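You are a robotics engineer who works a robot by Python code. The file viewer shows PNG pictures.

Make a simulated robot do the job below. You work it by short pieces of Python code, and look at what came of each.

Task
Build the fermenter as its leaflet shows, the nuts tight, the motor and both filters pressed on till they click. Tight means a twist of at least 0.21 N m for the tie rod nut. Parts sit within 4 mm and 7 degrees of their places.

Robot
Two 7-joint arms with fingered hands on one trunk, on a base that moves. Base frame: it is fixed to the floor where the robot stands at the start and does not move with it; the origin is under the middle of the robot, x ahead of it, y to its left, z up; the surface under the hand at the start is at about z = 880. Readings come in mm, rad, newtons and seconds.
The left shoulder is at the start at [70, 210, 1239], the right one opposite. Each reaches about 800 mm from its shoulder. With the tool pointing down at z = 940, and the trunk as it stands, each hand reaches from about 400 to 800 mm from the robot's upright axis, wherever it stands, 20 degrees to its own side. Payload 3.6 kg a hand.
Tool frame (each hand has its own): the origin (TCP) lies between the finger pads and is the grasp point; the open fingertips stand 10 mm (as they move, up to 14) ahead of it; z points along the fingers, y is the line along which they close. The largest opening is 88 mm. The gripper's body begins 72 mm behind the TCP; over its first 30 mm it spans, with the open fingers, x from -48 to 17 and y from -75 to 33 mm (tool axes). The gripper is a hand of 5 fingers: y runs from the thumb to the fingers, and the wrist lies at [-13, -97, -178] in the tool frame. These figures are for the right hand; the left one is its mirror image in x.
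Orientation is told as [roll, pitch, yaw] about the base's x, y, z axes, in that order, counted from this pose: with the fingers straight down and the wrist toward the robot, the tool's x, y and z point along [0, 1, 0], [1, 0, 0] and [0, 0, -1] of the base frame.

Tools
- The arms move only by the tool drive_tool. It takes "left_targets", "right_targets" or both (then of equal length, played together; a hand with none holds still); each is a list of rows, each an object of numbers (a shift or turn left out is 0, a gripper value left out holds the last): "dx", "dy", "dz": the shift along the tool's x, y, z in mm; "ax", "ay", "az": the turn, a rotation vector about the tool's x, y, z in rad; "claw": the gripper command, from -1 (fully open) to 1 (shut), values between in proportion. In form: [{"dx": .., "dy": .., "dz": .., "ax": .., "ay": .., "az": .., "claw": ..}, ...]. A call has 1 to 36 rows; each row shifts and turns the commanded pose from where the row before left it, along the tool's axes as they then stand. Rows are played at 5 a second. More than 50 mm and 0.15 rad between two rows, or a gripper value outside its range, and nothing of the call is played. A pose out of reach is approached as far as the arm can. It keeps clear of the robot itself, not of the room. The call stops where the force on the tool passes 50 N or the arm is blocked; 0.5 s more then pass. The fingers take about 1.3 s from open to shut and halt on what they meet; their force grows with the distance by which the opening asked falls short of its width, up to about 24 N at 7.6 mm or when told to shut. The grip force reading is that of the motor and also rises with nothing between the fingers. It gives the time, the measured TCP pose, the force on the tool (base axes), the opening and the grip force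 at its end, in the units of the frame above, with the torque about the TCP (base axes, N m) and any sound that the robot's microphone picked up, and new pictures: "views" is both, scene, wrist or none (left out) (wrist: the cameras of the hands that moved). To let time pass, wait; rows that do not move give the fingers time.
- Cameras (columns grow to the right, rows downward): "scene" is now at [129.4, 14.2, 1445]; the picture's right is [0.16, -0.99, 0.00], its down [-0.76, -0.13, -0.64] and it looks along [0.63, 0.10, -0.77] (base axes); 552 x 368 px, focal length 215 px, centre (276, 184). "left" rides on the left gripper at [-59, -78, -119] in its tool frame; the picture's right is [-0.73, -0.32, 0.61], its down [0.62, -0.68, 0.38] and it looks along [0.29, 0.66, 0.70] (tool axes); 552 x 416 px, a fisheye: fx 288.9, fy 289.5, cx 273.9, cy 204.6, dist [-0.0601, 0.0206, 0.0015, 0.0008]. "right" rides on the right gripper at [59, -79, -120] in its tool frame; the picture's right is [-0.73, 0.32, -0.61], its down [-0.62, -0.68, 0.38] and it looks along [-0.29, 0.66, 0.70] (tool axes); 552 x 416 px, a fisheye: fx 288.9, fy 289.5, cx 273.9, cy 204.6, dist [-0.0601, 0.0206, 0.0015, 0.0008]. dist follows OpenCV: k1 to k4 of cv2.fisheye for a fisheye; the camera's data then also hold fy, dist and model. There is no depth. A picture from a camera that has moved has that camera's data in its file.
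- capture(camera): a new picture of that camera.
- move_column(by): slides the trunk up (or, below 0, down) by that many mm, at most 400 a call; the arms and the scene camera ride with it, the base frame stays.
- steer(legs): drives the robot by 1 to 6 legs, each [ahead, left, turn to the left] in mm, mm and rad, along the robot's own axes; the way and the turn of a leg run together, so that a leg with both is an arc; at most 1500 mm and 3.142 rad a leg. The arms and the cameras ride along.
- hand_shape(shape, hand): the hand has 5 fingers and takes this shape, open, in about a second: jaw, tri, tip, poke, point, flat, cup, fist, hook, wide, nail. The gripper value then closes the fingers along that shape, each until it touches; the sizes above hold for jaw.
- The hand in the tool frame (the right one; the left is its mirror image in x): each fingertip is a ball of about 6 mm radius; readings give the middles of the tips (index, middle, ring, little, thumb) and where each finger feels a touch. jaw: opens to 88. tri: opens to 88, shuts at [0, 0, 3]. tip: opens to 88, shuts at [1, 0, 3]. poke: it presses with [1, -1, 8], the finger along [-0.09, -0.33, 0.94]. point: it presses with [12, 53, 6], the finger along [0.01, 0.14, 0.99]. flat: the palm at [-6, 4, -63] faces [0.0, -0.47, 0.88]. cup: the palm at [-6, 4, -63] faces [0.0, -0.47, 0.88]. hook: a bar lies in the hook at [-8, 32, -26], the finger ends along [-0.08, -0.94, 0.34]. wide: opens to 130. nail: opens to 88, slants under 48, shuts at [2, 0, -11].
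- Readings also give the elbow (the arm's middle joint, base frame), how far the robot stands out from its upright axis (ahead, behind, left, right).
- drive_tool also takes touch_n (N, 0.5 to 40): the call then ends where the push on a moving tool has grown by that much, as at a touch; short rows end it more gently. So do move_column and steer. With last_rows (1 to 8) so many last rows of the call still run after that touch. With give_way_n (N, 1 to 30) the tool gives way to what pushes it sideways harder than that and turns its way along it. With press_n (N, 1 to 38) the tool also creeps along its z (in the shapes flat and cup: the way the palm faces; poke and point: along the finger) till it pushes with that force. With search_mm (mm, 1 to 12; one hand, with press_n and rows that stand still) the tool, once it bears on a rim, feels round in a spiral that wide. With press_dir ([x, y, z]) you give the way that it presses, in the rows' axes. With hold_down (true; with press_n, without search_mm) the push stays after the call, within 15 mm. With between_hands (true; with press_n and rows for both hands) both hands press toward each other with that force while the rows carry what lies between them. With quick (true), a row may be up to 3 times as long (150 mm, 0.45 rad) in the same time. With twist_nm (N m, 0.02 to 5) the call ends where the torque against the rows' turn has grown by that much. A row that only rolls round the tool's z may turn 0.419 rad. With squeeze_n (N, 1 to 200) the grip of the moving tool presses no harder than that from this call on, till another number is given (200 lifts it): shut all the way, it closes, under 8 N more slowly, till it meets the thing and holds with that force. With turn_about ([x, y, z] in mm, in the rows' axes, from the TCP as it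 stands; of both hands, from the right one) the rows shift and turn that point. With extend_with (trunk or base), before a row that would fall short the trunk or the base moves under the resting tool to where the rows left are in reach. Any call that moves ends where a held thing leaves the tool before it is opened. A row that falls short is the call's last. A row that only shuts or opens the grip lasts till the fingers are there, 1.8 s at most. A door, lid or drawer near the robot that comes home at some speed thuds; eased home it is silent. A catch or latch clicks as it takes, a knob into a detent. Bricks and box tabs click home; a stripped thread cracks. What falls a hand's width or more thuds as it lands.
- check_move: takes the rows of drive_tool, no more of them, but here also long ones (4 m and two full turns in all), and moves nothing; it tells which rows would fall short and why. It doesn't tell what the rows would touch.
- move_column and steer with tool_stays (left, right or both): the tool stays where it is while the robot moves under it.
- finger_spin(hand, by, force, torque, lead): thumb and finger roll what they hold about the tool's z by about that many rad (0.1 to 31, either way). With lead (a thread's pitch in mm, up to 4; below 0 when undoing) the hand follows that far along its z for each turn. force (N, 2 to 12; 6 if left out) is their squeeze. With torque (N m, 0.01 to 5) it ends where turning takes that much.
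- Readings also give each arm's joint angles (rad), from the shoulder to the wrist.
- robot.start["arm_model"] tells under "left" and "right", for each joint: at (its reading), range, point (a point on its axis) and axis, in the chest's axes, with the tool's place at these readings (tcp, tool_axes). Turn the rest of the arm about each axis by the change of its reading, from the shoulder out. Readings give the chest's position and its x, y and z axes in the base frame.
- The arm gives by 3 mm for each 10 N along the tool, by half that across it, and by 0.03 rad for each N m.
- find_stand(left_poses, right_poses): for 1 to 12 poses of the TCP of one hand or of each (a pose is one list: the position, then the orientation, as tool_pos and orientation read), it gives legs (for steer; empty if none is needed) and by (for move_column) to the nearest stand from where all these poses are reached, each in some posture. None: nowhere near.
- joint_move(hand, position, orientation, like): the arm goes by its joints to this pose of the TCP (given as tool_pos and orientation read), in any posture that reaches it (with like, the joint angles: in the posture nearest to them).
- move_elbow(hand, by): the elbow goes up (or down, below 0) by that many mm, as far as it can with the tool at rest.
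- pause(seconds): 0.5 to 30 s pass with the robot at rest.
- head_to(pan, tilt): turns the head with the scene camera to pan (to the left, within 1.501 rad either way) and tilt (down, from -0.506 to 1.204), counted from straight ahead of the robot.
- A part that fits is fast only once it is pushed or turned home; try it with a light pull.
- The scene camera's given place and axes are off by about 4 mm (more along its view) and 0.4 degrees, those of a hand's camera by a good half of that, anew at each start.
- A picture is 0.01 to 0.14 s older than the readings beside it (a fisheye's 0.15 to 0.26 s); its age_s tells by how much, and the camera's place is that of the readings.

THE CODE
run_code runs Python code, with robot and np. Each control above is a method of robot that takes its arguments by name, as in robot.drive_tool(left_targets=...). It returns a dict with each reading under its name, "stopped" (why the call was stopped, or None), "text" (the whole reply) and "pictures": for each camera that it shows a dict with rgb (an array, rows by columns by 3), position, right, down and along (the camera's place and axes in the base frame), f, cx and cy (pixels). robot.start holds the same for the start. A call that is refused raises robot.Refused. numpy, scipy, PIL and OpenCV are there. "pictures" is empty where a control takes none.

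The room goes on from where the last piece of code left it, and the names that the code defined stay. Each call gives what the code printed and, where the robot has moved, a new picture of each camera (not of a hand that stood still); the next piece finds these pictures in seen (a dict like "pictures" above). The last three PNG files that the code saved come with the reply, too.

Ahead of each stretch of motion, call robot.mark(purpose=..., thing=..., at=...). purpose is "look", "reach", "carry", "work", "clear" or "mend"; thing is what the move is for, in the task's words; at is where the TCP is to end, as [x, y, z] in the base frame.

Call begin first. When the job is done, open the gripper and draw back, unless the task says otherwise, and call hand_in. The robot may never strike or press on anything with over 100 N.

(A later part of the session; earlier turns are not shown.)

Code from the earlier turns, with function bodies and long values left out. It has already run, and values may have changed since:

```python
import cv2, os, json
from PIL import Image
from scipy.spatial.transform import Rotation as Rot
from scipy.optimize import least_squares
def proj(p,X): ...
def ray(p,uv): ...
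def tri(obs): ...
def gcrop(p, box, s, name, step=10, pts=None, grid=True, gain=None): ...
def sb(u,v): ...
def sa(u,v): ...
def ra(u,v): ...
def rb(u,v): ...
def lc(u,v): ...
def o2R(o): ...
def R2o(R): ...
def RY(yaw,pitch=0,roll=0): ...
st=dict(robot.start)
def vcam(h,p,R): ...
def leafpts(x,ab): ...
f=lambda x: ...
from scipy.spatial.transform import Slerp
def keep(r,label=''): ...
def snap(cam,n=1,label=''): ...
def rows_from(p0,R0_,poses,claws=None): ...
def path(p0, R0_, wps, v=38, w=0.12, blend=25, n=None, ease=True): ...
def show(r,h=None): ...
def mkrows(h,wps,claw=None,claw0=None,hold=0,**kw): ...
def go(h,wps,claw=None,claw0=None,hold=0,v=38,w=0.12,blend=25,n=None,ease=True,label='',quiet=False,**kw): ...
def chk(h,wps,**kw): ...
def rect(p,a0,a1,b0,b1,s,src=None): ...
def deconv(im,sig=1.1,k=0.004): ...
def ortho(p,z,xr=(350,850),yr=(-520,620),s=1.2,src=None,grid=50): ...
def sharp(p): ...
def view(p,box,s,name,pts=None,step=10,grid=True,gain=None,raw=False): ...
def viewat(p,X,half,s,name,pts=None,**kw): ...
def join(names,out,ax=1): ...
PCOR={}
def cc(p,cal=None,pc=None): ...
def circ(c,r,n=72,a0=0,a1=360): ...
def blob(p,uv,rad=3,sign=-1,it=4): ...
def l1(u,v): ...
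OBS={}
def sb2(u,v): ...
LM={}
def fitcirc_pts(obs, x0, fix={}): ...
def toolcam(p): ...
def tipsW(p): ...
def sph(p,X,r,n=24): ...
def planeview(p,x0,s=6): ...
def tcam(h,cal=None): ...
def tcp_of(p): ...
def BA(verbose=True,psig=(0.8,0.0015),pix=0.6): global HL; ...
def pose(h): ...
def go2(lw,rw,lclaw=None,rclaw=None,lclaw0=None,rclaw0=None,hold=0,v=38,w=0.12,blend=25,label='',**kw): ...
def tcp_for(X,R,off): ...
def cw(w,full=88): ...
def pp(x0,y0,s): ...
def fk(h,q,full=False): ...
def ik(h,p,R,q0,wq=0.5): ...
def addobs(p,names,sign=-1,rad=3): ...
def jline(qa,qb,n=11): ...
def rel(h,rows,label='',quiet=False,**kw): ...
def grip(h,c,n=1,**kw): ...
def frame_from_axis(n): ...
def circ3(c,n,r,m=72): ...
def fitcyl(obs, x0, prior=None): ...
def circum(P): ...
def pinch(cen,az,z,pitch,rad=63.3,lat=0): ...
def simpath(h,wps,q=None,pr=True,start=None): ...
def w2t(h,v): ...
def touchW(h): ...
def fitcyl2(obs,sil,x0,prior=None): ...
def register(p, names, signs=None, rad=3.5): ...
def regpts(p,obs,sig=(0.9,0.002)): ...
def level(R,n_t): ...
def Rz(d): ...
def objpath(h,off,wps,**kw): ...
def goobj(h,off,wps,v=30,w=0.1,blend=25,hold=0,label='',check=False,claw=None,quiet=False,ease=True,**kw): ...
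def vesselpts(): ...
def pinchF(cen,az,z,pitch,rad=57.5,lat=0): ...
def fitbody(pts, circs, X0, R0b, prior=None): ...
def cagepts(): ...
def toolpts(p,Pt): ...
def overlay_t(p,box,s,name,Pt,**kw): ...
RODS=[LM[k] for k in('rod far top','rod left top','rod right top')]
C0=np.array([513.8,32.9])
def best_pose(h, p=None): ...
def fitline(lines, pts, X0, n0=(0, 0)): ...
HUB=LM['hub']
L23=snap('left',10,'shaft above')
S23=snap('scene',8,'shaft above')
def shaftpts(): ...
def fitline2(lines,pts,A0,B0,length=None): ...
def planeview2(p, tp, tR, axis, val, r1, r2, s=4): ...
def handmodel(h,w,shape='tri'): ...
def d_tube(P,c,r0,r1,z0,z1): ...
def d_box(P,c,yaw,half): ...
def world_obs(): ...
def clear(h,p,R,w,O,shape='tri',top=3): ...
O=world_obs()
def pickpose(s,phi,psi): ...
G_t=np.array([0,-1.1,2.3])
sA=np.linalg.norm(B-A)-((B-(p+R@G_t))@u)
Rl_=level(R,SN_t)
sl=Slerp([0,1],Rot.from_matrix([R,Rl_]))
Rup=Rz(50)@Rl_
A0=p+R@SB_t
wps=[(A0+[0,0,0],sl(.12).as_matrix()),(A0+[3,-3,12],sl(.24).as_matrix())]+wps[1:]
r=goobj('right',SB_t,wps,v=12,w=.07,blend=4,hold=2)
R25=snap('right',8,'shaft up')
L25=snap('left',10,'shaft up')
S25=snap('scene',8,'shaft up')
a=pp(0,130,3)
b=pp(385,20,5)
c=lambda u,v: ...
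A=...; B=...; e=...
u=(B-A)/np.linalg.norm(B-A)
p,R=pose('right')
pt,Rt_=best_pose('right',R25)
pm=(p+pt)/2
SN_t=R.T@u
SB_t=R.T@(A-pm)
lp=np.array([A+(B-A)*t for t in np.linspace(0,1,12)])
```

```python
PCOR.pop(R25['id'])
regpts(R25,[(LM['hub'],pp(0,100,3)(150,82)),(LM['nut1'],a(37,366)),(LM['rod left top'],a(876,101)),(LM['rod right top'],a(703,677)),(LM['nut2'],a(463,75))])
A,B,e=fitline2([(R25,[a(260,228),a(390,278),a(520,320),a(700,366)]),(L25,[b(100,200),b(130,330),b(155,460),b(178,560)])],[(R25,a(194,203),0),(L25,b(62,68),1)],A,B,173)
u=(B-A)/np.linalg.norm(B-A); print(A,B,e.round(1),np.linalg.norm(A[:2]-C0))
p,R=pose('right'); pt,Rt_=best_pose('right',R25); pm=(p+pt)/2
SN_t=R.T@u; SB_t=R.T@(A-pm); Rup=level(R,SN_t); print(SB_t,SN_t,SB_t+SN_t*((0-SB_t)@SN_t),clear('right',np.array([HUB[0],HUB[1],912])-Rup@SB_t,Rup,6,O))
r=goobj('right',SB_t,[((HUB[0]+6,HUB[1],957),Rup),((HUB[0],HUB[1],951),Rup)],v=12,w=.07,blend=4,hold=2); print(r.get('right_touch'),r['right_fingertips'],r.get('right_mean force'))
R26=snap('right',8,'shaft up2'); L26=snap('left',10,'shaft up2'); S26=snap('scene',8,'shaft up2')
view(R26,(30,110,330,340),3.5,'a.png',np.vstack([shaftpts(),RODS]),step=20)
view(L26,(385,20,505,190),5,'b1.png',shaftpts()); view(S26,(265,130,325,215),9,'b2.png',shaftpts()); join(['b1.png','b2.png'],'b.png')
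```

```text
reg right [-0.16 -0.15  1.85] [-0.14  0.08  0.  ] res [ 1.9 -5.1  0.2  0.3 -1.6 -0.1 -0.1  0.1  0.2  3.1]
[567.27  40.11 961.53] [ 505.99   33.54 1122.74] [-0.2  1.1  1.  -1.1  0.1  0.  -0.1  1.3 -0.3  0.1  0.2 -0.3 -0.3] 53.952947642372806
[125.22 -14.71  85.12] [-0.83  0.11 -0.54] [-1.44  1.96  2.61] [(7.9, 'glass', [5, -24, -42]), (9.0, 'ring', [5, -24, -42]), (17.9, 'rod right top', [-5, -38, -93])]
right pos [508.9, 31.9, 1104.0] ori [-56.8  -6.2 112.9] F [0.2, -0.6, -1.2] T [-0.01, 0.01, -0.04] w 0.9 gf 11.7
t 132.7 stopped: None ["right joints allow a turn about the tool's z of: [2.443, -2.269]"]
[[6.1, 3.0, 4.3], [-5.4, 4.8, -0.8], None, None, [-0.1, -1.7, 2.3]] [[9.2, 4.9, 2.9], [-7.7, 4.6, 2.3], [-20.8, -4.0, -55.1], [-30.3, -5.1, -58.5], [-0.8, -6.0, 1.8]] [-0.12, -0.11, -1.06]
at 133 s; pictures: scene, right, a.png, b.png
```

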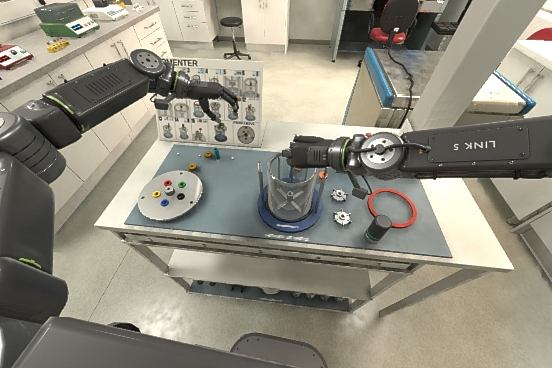

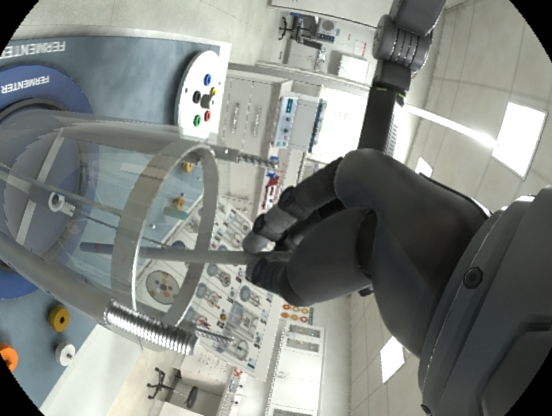

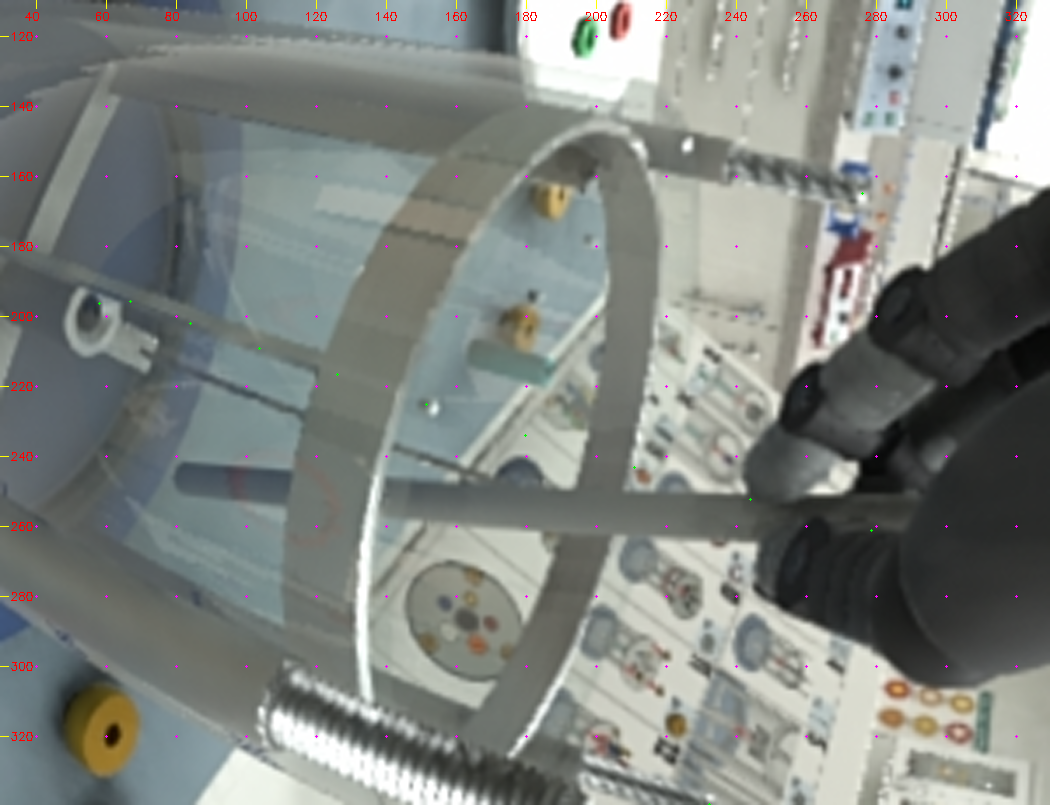

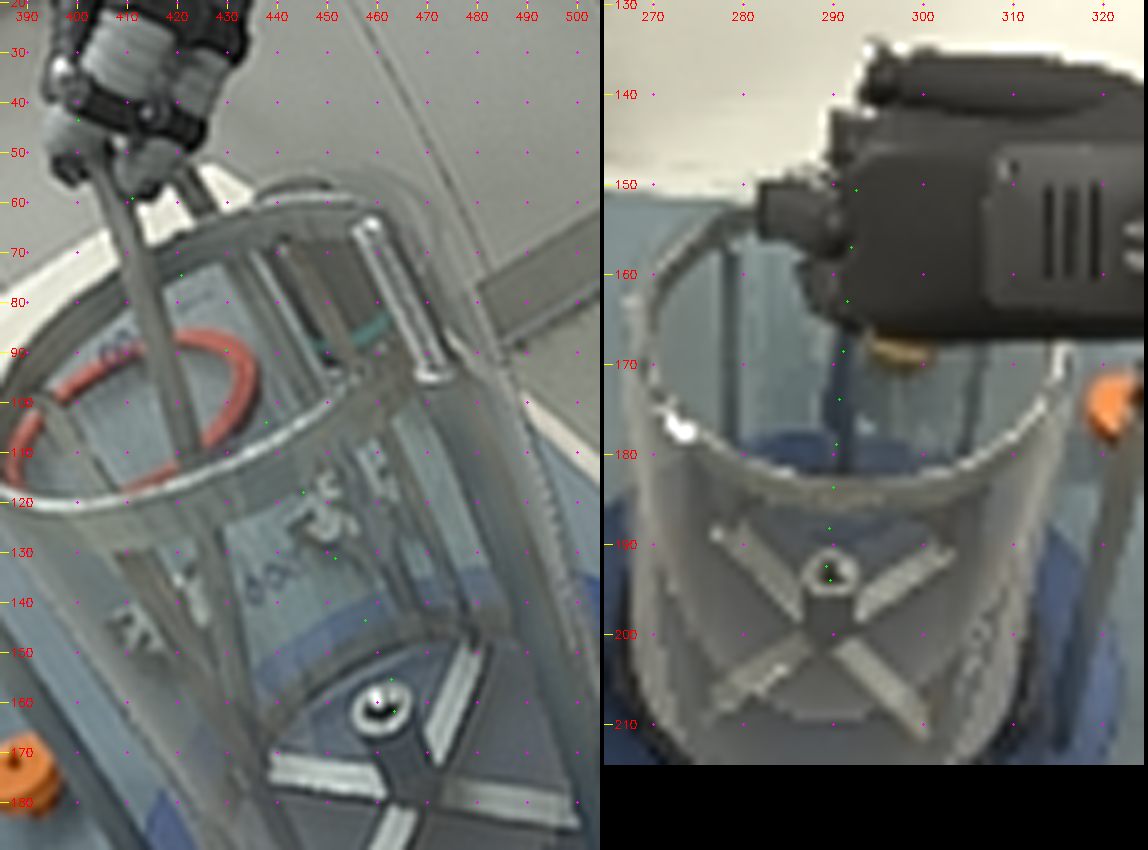

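```python
a=pp(30,110,3.5); b=pp(385,20,5)
register(L26,['nut1','dot3','hub','white'],rad=3.5)
regpts(R26,[(LM['hub'],a(93,318)),(LM['nut1'],a(113,734)),(LM['rod left top'],a(864,194)),(LM['dot3'],a(432,406)),(LM['nut3'],a(560,197))])
A,B,e=fitline2([(R26,[a(250,484),a(420,498),a(520,508),a(700,517)]),(L26,[b(112,190),b(150,320),b(185,450),b(222,580)])],[(R26,a(186,479),0)],[555,40,960],[503,31,1125],173)
u=(B-A)/np.linalg.norm(B-A); print(A,B,e.round(1),np.linalg.norm(A[:2]-C0),np.degrees(np.arccos(u[2])))
p,R=pose('right'); pt,Rt_=best_pose('right',R26); pm=(p+pt)/2; print(pt-p)
print('closest point to TCP',R.T@(A-pm+u*((pm-A)@u)),(pm-A)@u)
lp=np.array([A+(B-A)*t for t in np.linspace(0,1,12)])
view(L26,(385,20,505,190),5,'a1.png',lp,gain=1.3); view(S26,(265,130,325,215),9,'a2.png',lp,gain=.7); join(['a1.png','a2.png'],'a.png')
```

```text
reg left [-0.19  0.17 -1.06] [-0.01  0.04  0.04] res [-0.1  0.8 -0.3  0.1  2.1 -0.5 -0.1 -0.1]
reg right [ 0.1  -0.45  0.94] [-0.02  0.14 -0.02] res [ 0.2 -3.8  0.1  0.4 -0.6  0.1  0.8  1.2  0.1 -0.4]
[548.76  32.56 966.51] [ 503.15   36.38 1133.35] [-0.2 -0.7  0.2  0.2  0.4 -0.4 -0.7  0.5  0.  -0.4  0. ] 34.96357090788652 15.3403453392406
[ 0.1  -1.95  0.4 ]
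closest point to TCP [-2.1   3.65  3.12] 143.2443697508877
at 133 s; pictures: a.png
```

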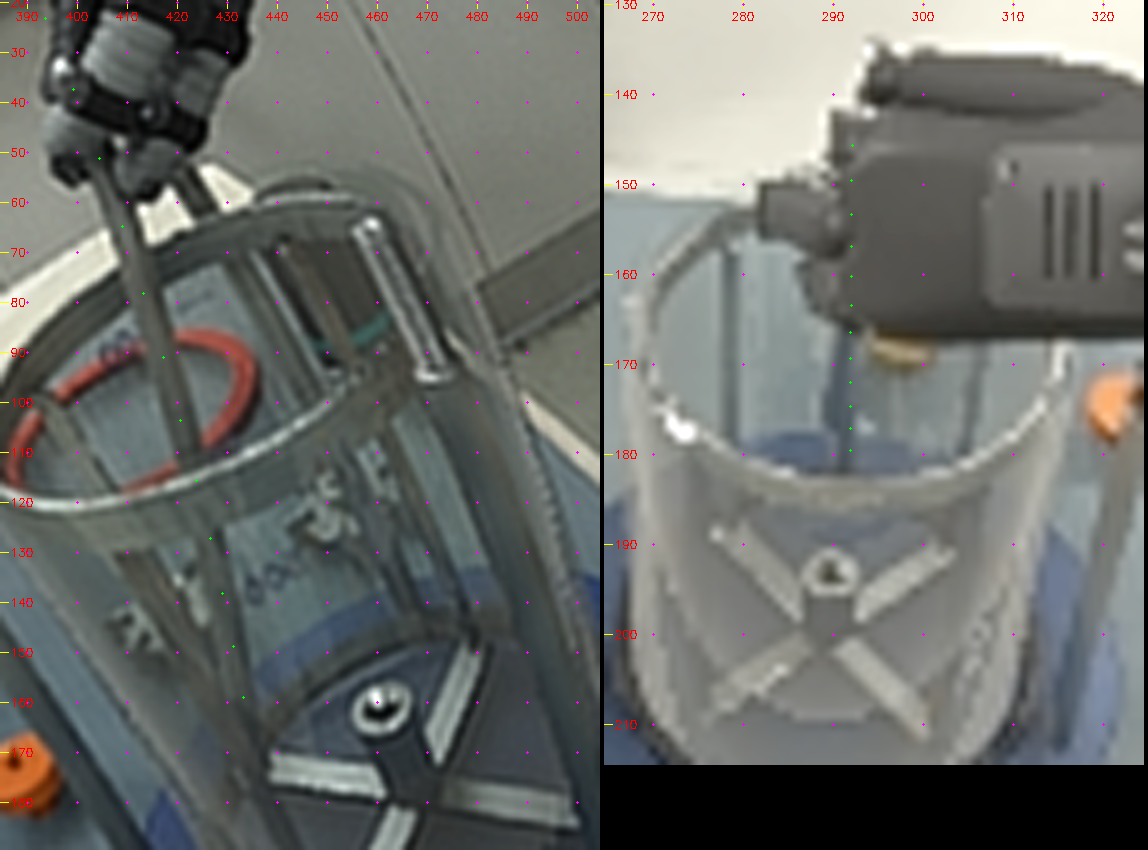

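```python
PCOR.pop(R26['id']); PCOR.pop(L26['id'])
register(L26,['nut1','dot3','white'],rad=3.5); register(S26,['imp1','imp2','dot3','hole right','nut2','nut3'],rad=2.5)
regpts(R26,[(LM['nut1'],a(113,734)),(LM['rod left top'],a(864,194)),(LM['dot3'],a(432,406)),(LM['nut3'],a(560,197)),(LM['white'],blob(R26,proj(cc(R26),LM['white'])[0],3))])
c=lambda u,v: pp(265,130,9)(u-604,v)
HUB,e=tri([(cc(R26),a(93,318)),(cc(L26),b(382,707)),(cc(S26),c(830,573))]); print(HUB,e)
def fitrod(lines,pts,G,Lg,u0,sG=.8,sL=2.):
    def f(x):
        g=x[:3]; A=x[3:]; out=[(g-G)/sG,[(np.linalg.norm(A-g)-Lg)/sL]]
        for p,uvs in lines:
            c=cc(p); m=np.cross(A-c['position'],g-A); m/=np.linalg.norm(m); out.append(np.array([ray(c,uv)@m*c['f'] for uv in uvs])/.7)
        for p,uv in pts: out.append((proj(cc(p),A)[0]-np.array(uv))/.7)
        return np.concatenate(out)
    r=least_squares(f,np.r_[G,G-u0*Lg],loss='soft_l1'); return r.x[:3],r.x[3:],r.fun
pt,Rt_=best_pose('right',R26); pm=(p+pt)/2
G,A,e=fitrod([(R26,[a(250,484),a(420,498),a(520,508),a(700,517)]),(L26,[b(112,190),b(150,320),b(185,450),b(222,580)])],[(R26,a(186,479))],pm+R@np.array([0,1.2,2]),150,u); print(G,A,e.round(1),np.linalg.norm(G-A))
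lp=np.array([A+(G-A)*t for t in np.linspace(0,1,10)]+[HUB])
view(L26,(385,20,505,190),5,'a1.png',lp,gain=1.3); view(S26,(275,150,310,200),16,'a2.png',lp,gain=.7); view(S23,(275,150,310,200),8,'a3.png',gain=.7); join(['a1.png','a2.png','a3.png'],'a.png')
```

```text
reg left [-0.04  0.52 -0.26] [-0.04  0.02  0.04] res [ 0.1  0.5 -0.1  0.1  0.1 -0.4]
reg scene [ 0.04  0.11 -0.09] [-0.02  0.    0.  ] res [-0.  -0.   0.2  0.2 -0.2 -0.1  0.1 -0.1 -0.   0.1 -0.  -0. ]
reg right [-0.06 -0.06  0.72] [ 0.02  0.18 -0.13] res [-0.2 -0.2 -0.5 -0.1  0.7  1.   0.1 -0.5  1.3  0.2]
[516.14  32.61 941.67] [[0.6, -0.8], [0.1, 0.4], [0.3, -0.1]]
[ 510.12   33.   1103.41] [554.31  37.45 960.76] [ 0.1  0.4  0.2 -0.3 -0.  -1.   0.  -0.2 -0.8 -0.8 -0.2  2.6 -0.1 -0.9] 149.40670714677947
at 133 s; pictures: a.png
```

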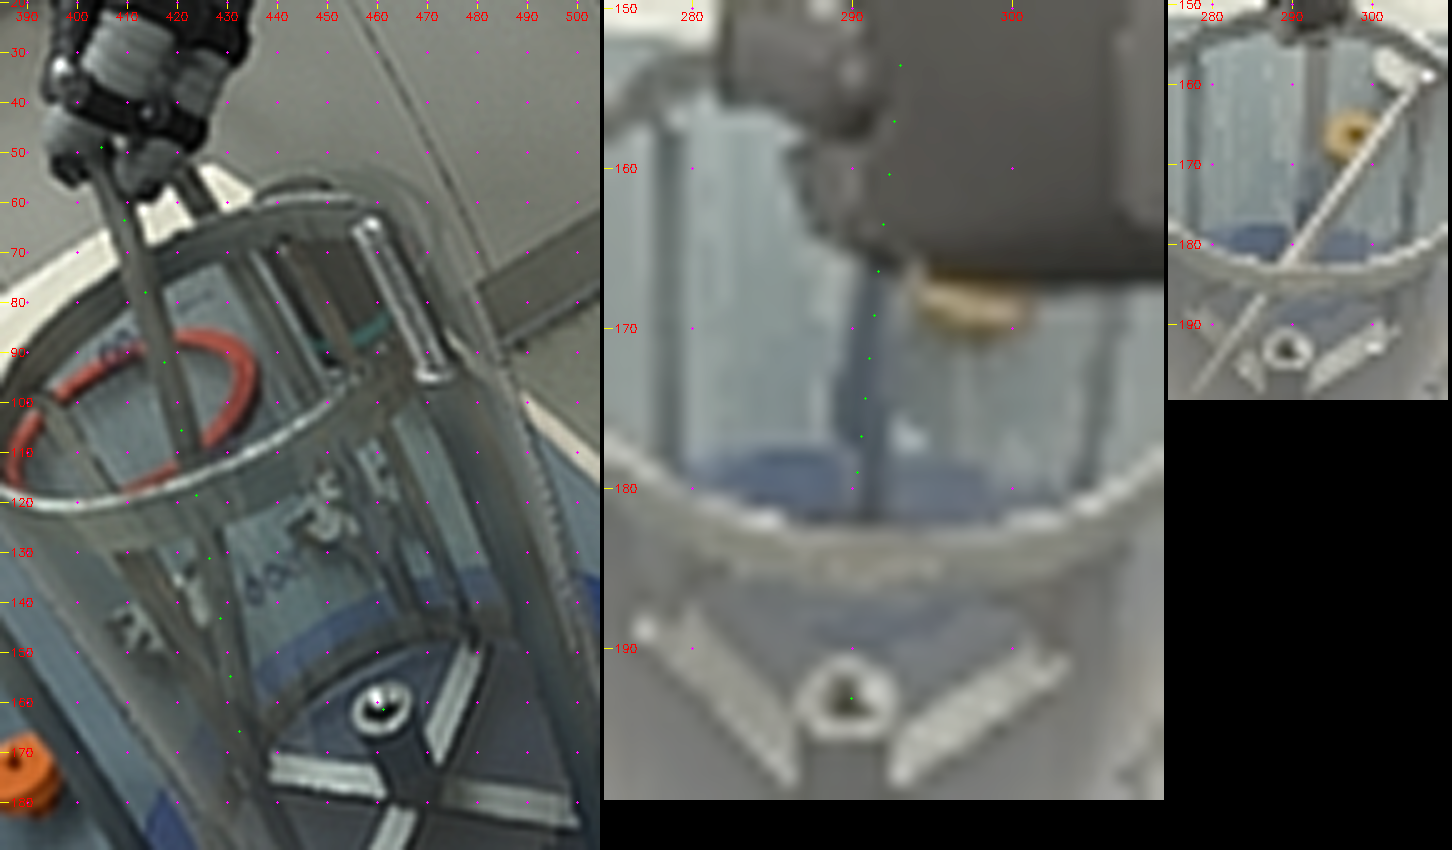

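```python
LM['hub']=HUB.copy(); OBS.pop('hub',None)
p,R=pose('right'); SB_t=R.T@(A-p); SN_t=R.T@(G-A)/np.linalg.norm(G-A)
d=np.array([HUB[0],HUB[1],951])-A
print(clear('right',p+d,R,6,O),clear('right',p+d-[0,0,14],R,6,O),clear('right',np.array([516,33,1062]),R,6,O))
r=go('right',[(p+d,R)],v=9,hold=3); print(r.get('right_touch'),r['right_fingertips'],r.get('right_mean force'))
R27=snap('right',8,'shaft up3'); L27=snap('left',10,'shaft up3'); S27=snap('scene',8,'shaft up3')
def hubviews(Rp,Lp,Sp,X,pts=None):
    viewat(Rp,X,30,8,'a1.png',pts); viewat(Lp,X,30,8,'a2.png',pts); viewat(Sp,X,20,12,'a3.png',pts); join(['a1.png','a2.png','a3.png'],'a.png')
hubviews(R27,L27,S27,HUB+[0,0,10],shaftpts())
```

```text
[(22.6, 'glass', [7, 9, 3]), (24.2, 'ring', [7, 9, 3]), (41.4, 'rod right top', [5, -24, -42])] [(8.9, 'glass', [8, 20, -5]), (11.3, 'ring', [7, 13, 0]), (30.3, 'baffle229', [2, -17, -12])] [(9.3, 'glass', [5, -23, -46]), (9.4, 'ring', [5, -24, -42]), (13.5, 'rod right top', [-5, -38, -93])]
right pos [472.4, 26.4, 1092.4] ori [-56.8  -6.2 112.9] F [-0.5, -0.1, -0.9] T [-0.02, 0.02, 0.01] w 2.5 gf 11.8
t 134.6 stopped: None ["right joints allow a turn about the tool's z of: [2.443, -1.92]"]
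[[5.6, 3.9, 4.4], [-4.5, 4.8, -0.9], None, None, [0.1, -0.8, 1.6]] [[8.4, 6.1, 2.8], [-8.0, 4.5, 1.6], [-20.8, -4.0, -55.1], [-30.3, -5.1, -58.5], [-0.2, -5.0, 0.8]] [-0.1, -0.11, -0.97]
at 135 s; pictures: scene, right, a.png
```

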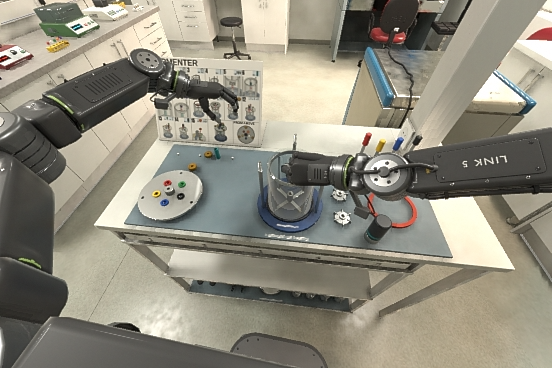

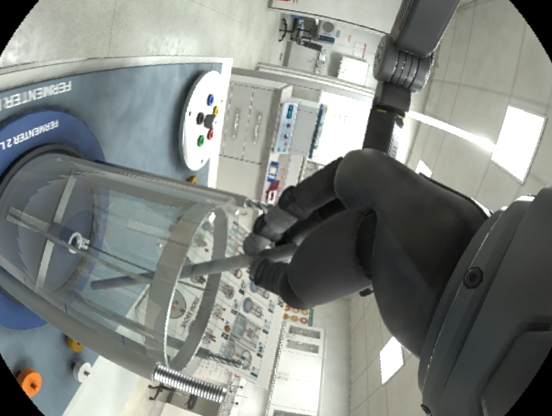

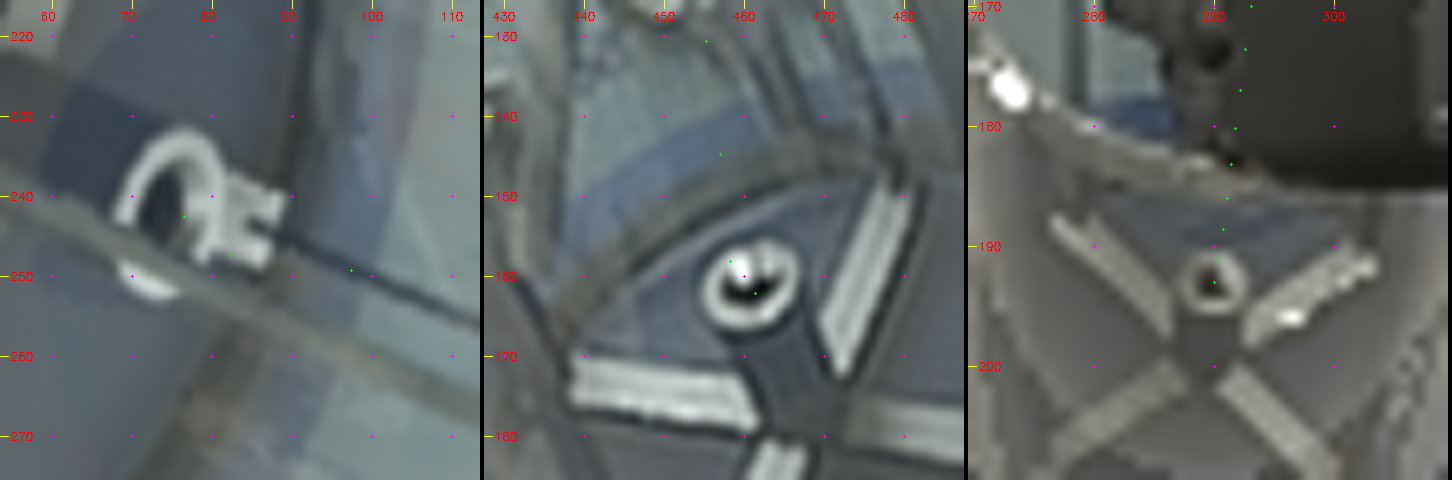

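```python
view(R27,(30,170,330,400),3.5,'a.png',shaftpts(),step=20)
view(L27,(385,20,505,190),5,'b1.png',shaftpts()); view(S27,(265,130,325,215),9,'b2.png',shaftpts()); join(['b1.png','b2.png'],'b.png')
```

```text
at 135 s; pictures: a.png, b.png
```

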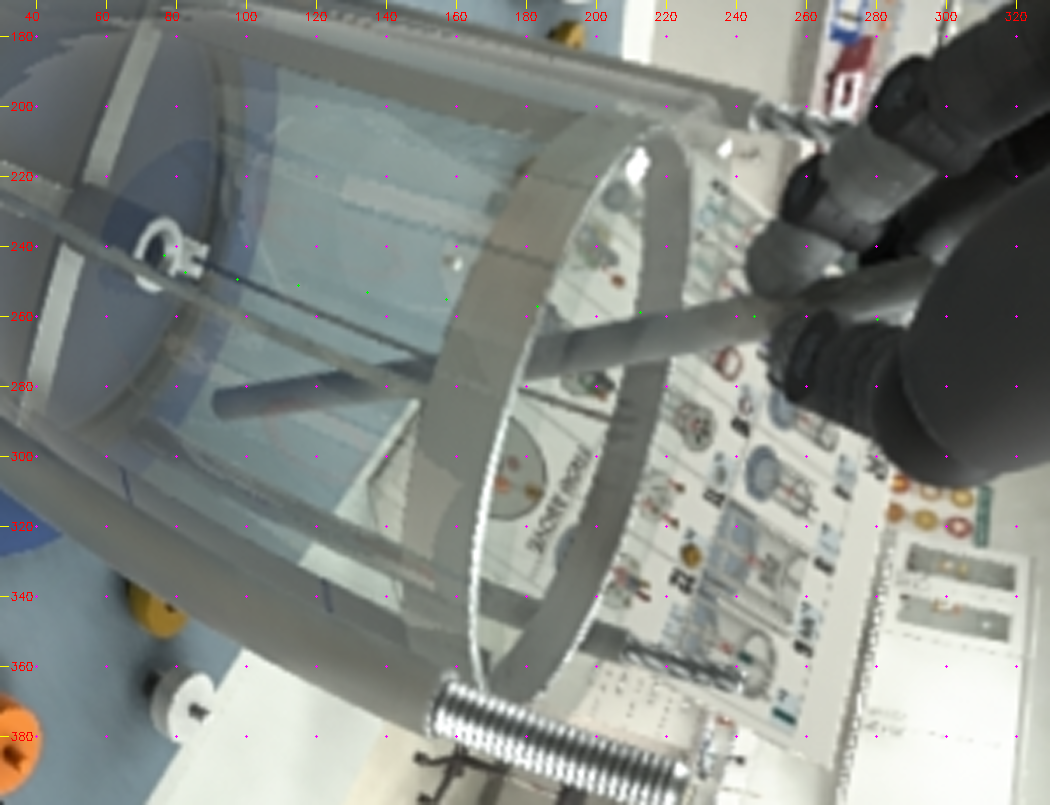

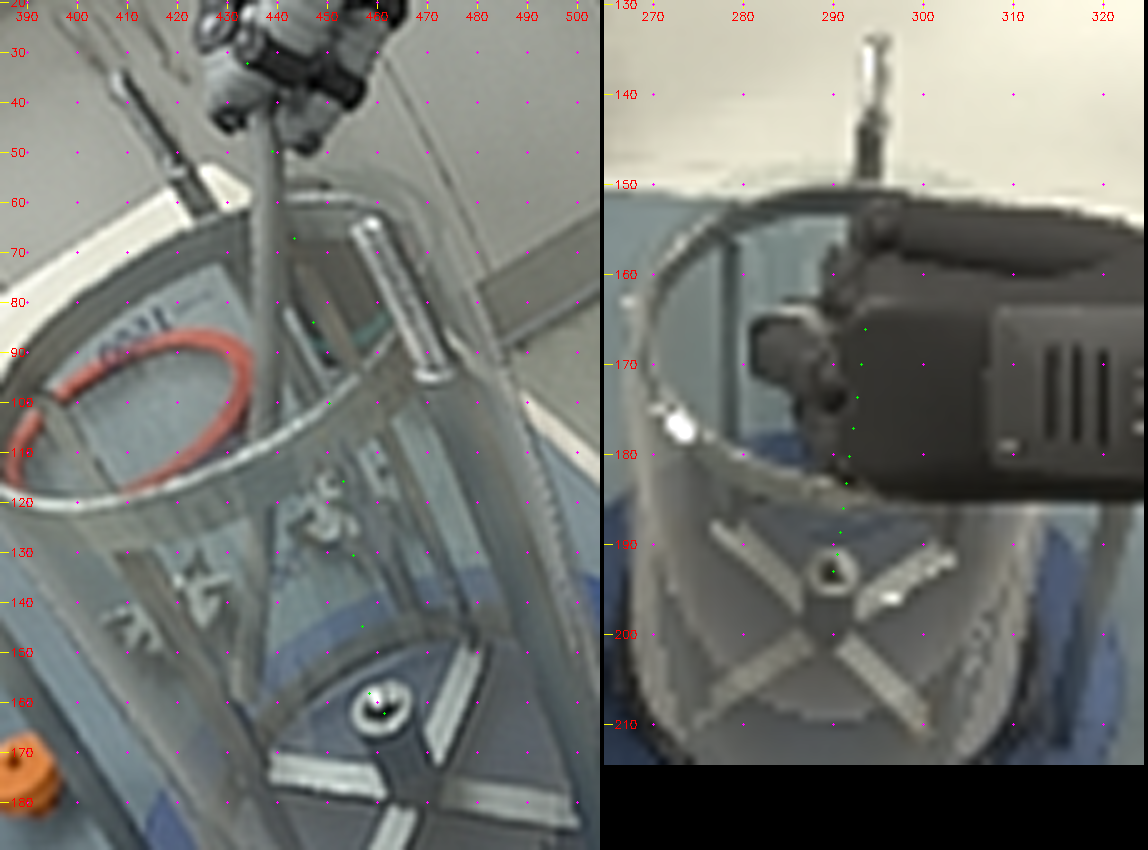

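```python
a7=pp(30,170,3.5); b=pp(385,20,5)
register(L27,['nut1','dot3','white'],rad=3.5)
regpts(R27,[(LM['hub'],a7(163,256)),(LM['white'],a7(203,712)),(LM['dot3'],a7(456,262)),(LM['orange'],a7(14,752)),(LM['rod right top'],a7(677,783))])
e25=pp(0,130,3)(194,203); e26=pp(30,110,3.5)(186,479); e27=a7(224,403)
print(tri([(cc(R25),e25),(cc(R26),e26),(cc(R27),e27)]))
for Rp,uv in((R25,e25),(R26,e26),(R27,e27)):
    c=cc(Rp); d=ray(c,uv); G=best_pose('right',Rp)[0] if False else Rp['tp']+Rp['tR']@np.array([0,1.5,2])
    for t in np.arange(140,230,10):
        X=c['position']+d*t
        if 140<np.linalg.norm(X-G)<160: print(Rp['label'],X,'radial %.1f'%np.linalg.norm(X[:2]-C0),'len %.1f'%np.linalg.norm(X-G),proj(cc(L27),X)[0])
p,R=pose('right'); pt,Rt_=best_pose('right',R27); pm=(p+pt)/2
G,A,e=fitrod([(R27,[a7(300,392),a7(400,378),a7(560,350),a7(700,325)]),(L27,[b(265,130),b(266,280),b(263,420),b(254,560)])],[(R27,e27)],pm+R@np.array([0.3,2.8,1.8]),150,np.array([-.5,0,.86]),sL=4); print(G,A,e.round(1),np.linalg.norm(G-A),np.linalg.norm(A[:2]-C0))
ims=[]
for q in (L23,L25,L26,L27):
    ims.append(cv2.resize(np.clip((sharp(q)[125:185,410:455]-50)*2.6,0,255).astype(np.uint8),None,fx=8,fy=8,interpolation=cv2.INTER_CUBIC))
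Image.fromarray(np.hstack(ims)).save('a.png')
```

```text
reg left [ 0.03  0.56 -0.36] [-0.05  0.03  0.03] res [ 0.1  0.5 -0.   0.2  0.  -0.5]
reg right [ 0.28 -0.46  0.49] [-0.04  0.04 -0.17] res [-0.5 -0.3 -0.3 -0.2  0.9  0.9  1.1  1.4 -0.  -0.2]
(array([535.12,  15.29, 980.07]), [[-1.3, -8.3], [-4.7, 1.1], [7.3, 4.7]])
shaft up [563.46  36.88 964.46] radial 49.8 len 146.7 [425.09 166.66]
[ 472.03   29.75 1091.87] [551.94  28.95 957.73] [-0.1  0.7 -0.3  1.5 -0.4 -0.3 -1.1 -0.9 -0.9 -1.4 -1.4 -1.5  0.2 -0.1] 156.13315350468613 38.34235397308643
at 135 s; pictures: a.png
```

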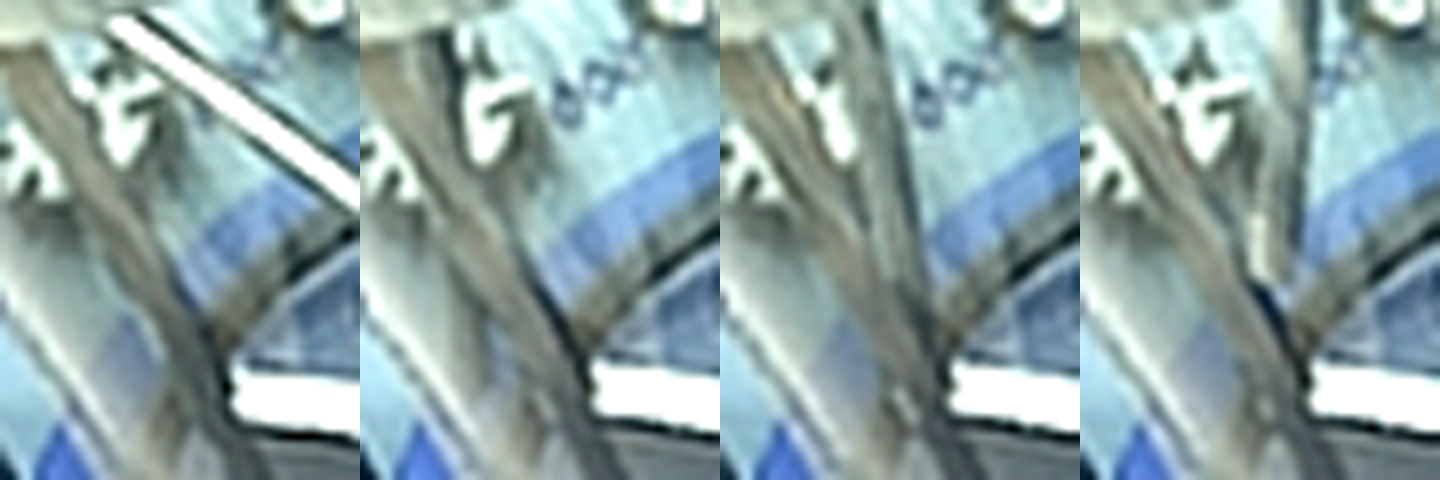

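```python
p,R=pose('right'); SB_t=R.T@(A-pm); SN_t=R.T@(G-A)/np.linalg.norm(G-A); n0=R@SN_t
n1=np.array([-np.sin(np.radians(15)),0,np.cos(np.radians(15))]); ax=np.cross(n0,n1); Rn=Rot.from_rotvec(ax/np.linalg.norm(ax)*np.arcsin(np.linalg.norm(ax))).as_matrix()@R
r=rel('right',[dict(claw=1.0)],squeeze_n=5,quiet=True); print(r.get('right_touch'),r['right_gripper_force'])
r=goobj('right',SB_t,[((HUB[0]+2,HUB[1],952),Rn)],v=9,w=.06,hold=2); print(r.get('right_touch'),r['right_fingertips'],r.get('right_mean force'))
R28=snap('right',8,'shaft up4'); L28=snap('left',10,'shaft up4'); S28=snap('scene',8,'shaft up4')
view(R28,(50,170,330,400),3.5,'b.png',shaftpts(),step=20)
view(L28,(385,20,505,190),5,'c1.png',shaftpts()); view(S28,(265,130,325,215),9,'c2.png',shaftpts()); join(['c1.png','c2.png'],'c.png')
hubviews(R28,L28,S28,HUB+[0,0,10],shaftpts())
```

```text
[[5.4, 5.5, 4.1], [-4.9, 6.7, -1.0], None, None, [1.0, -1.3, 2.5]] 5.5
right pos [477.4, 28.7, 1102.8] ori [-41.9 -12.5 110.5] F [0.2, 0.8, -0.3] T [-0.03, 0.0, 0.01] w 2.6 gf 5.5
t 137.3 stopped: None ["right joints allow a turn about the tool's z of: [1.571, -3.316]"]
[[4.9, 4.4, 4.1], [-3.9, 3.9, 1.8], None, None, [1.3, -2.0, 3.2]] [[6.7, 6.7, 3.4], [-7.2, 4.6, 2.9], [-21.3, -3.6, -55.1], [-30.3, -5.1, -58.5], [0.2, -6.6, 2.5]] [-0.27, -0.12, -0.56]
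at 137 s; pictures: scene, right, b.png, c.png, a.png
```

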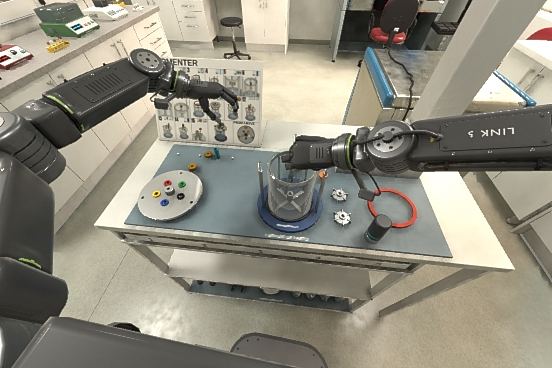

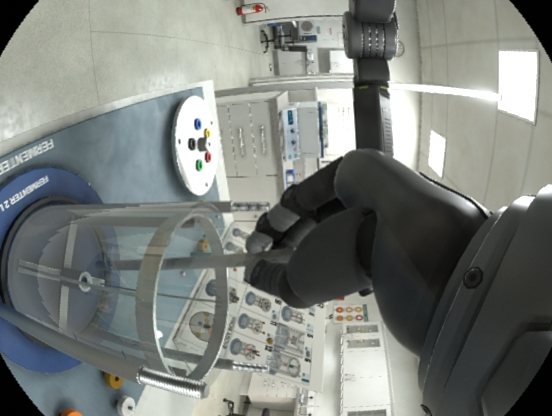

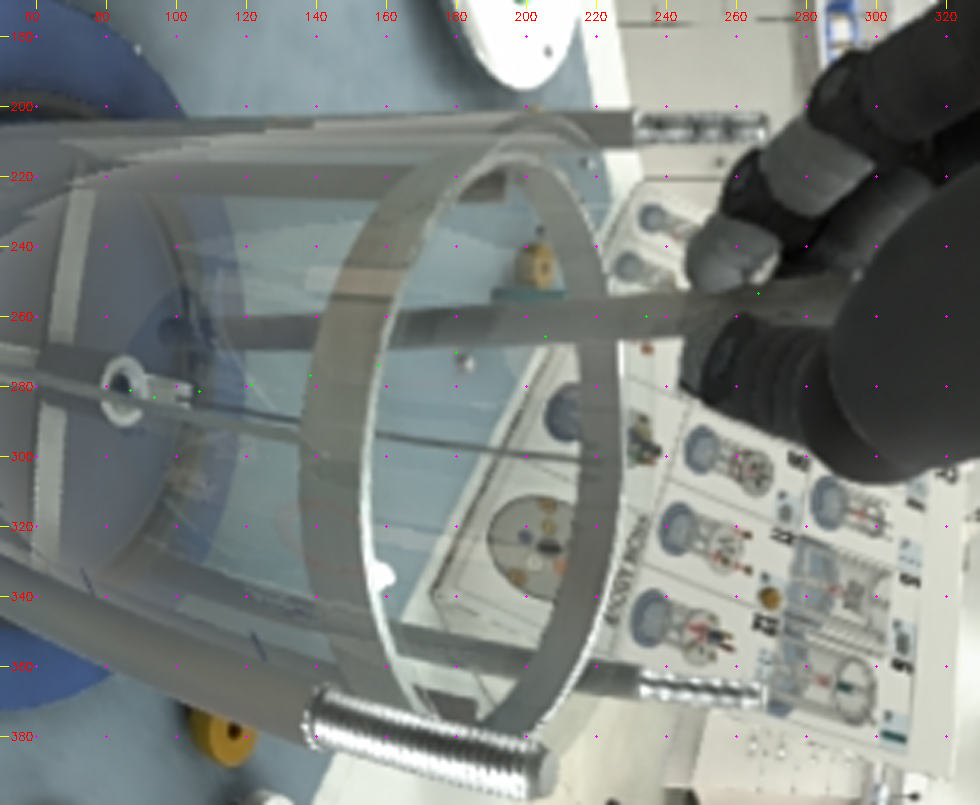

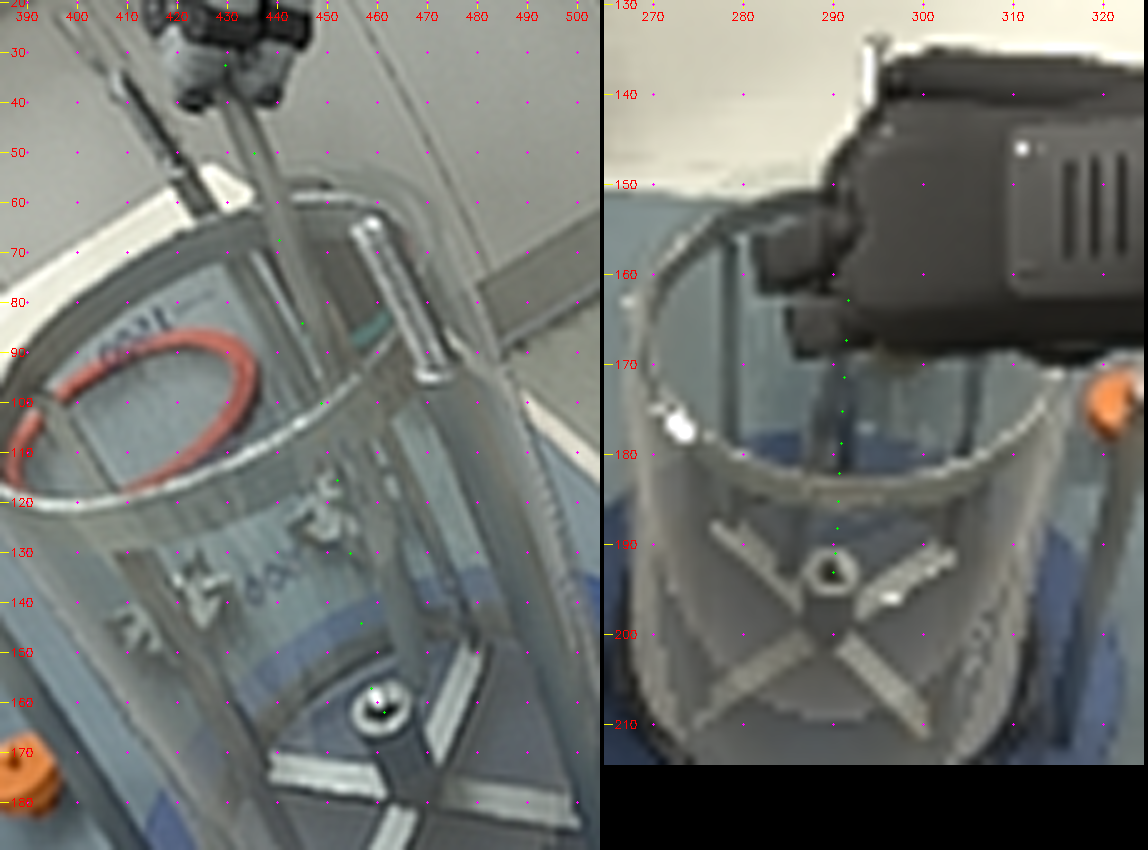

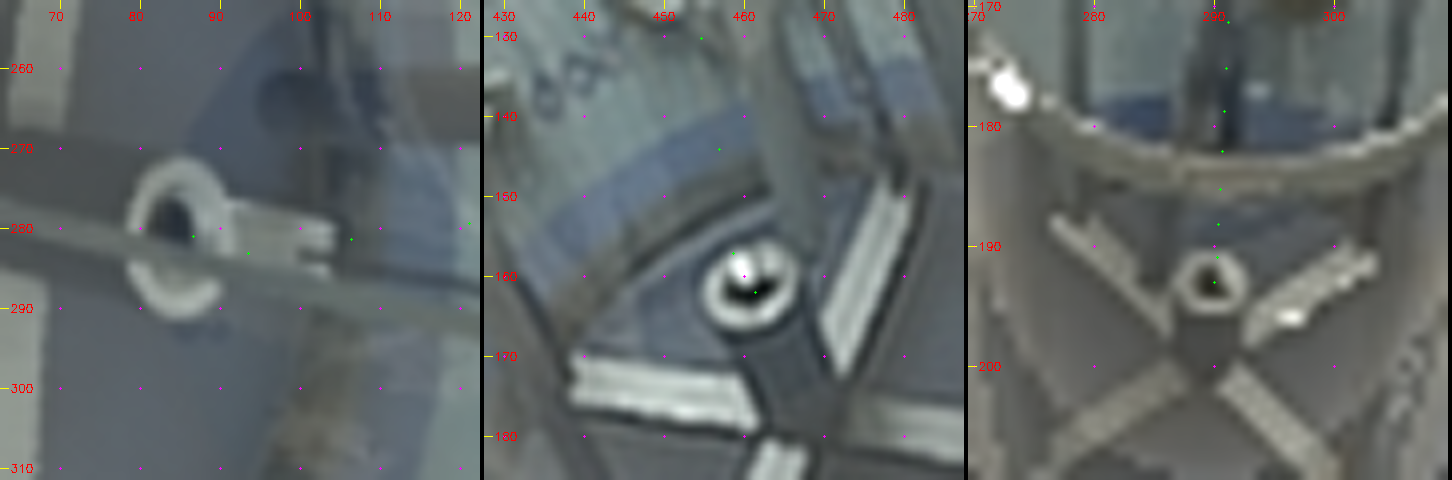

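```python
def rel3(obs_a,obs_b):
    Xa,ea=tri([(cc(p),uv) for p,uv in obs_a]); Xb,eb=tri([(cc(p),uv) for p,uv in obs_b]); print('a',Xa,ea,'\nb',Xb,eb,'\nb-a',Xb-Xa); return Xa,Xb
Xa,Xb=rel3([(R28,(98.6,264.4)),(L28,(467.4,155)),(S28,(286.4,189.3))],[(R28,(85.2,281.2)),(L28,(460.7,161)),(S28,(289.6,193))])
p,R=pose('right'); print(np.linalg.norm(p+R@np.array([.5,1,3])-Xa), Xa-p)
```

```text
a [506.99  43.94 958.67] [[4.0, 3.1], [-1.6, -0.6], [-0.4, 2.1]] 
b [515.94  32.24 941.97] [[1.4, -0.1], [0.7, 0.7], [0.6, 0.1]] 
b-a [  8.95 -11.7  -16.69]
145.30073392808063 [  29.59   15.24 -144.13]
at 137 s; pictures: none, as the robot has not moved
```

```python
import inspect
names='pose keep snap show go go2 goobj objpath rel chk RY Rz R2o o2R level cw tcp_for w2t touchW fk ik simpath vcam cc proj ray onz tri pp view viewat join hubviews rel3 blob register regpts addobs BA tcam tcp_of best_pose overlay_t sharp ortho fitcirc_pts fitcyl2 fitbody fitline fitline2 fitrod circ shaftpts handmodel clear world_obs'.split()
print(pose('right')[0], np.degrees(st['right_orientation']), st['right_grip_width'], st['right_force'], HUB, C0)
F=np.array([507,44,958.7])
hubviews(R28,L28,S28,(F+HUB)/2,np.array([F,HUB]))
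Image.fromarray(np.hstack([R28['rgb'],L28['rgb']])).resize((2208,832),Image.LANCZOS).save('b.png')
Image.fromarray(S28['rgb']).resize((1656,1104),Image.LANCZOS).save('c.png')
print(SB_t,SN_t,G_t)
```

```text
[ 477.4   28.7 1102.8] [-41.88 -12.55 110.47] 2.6 [0.2, 0.8, -0.3] [516.14  32.61 941.67] [513.8  32.9]
[ 69.07 -42.97 134.46] [-0.44  0.3  -0.85] [ 0.  -1.1  2.3]
at 137 s; pictures: a.png, c.png
```

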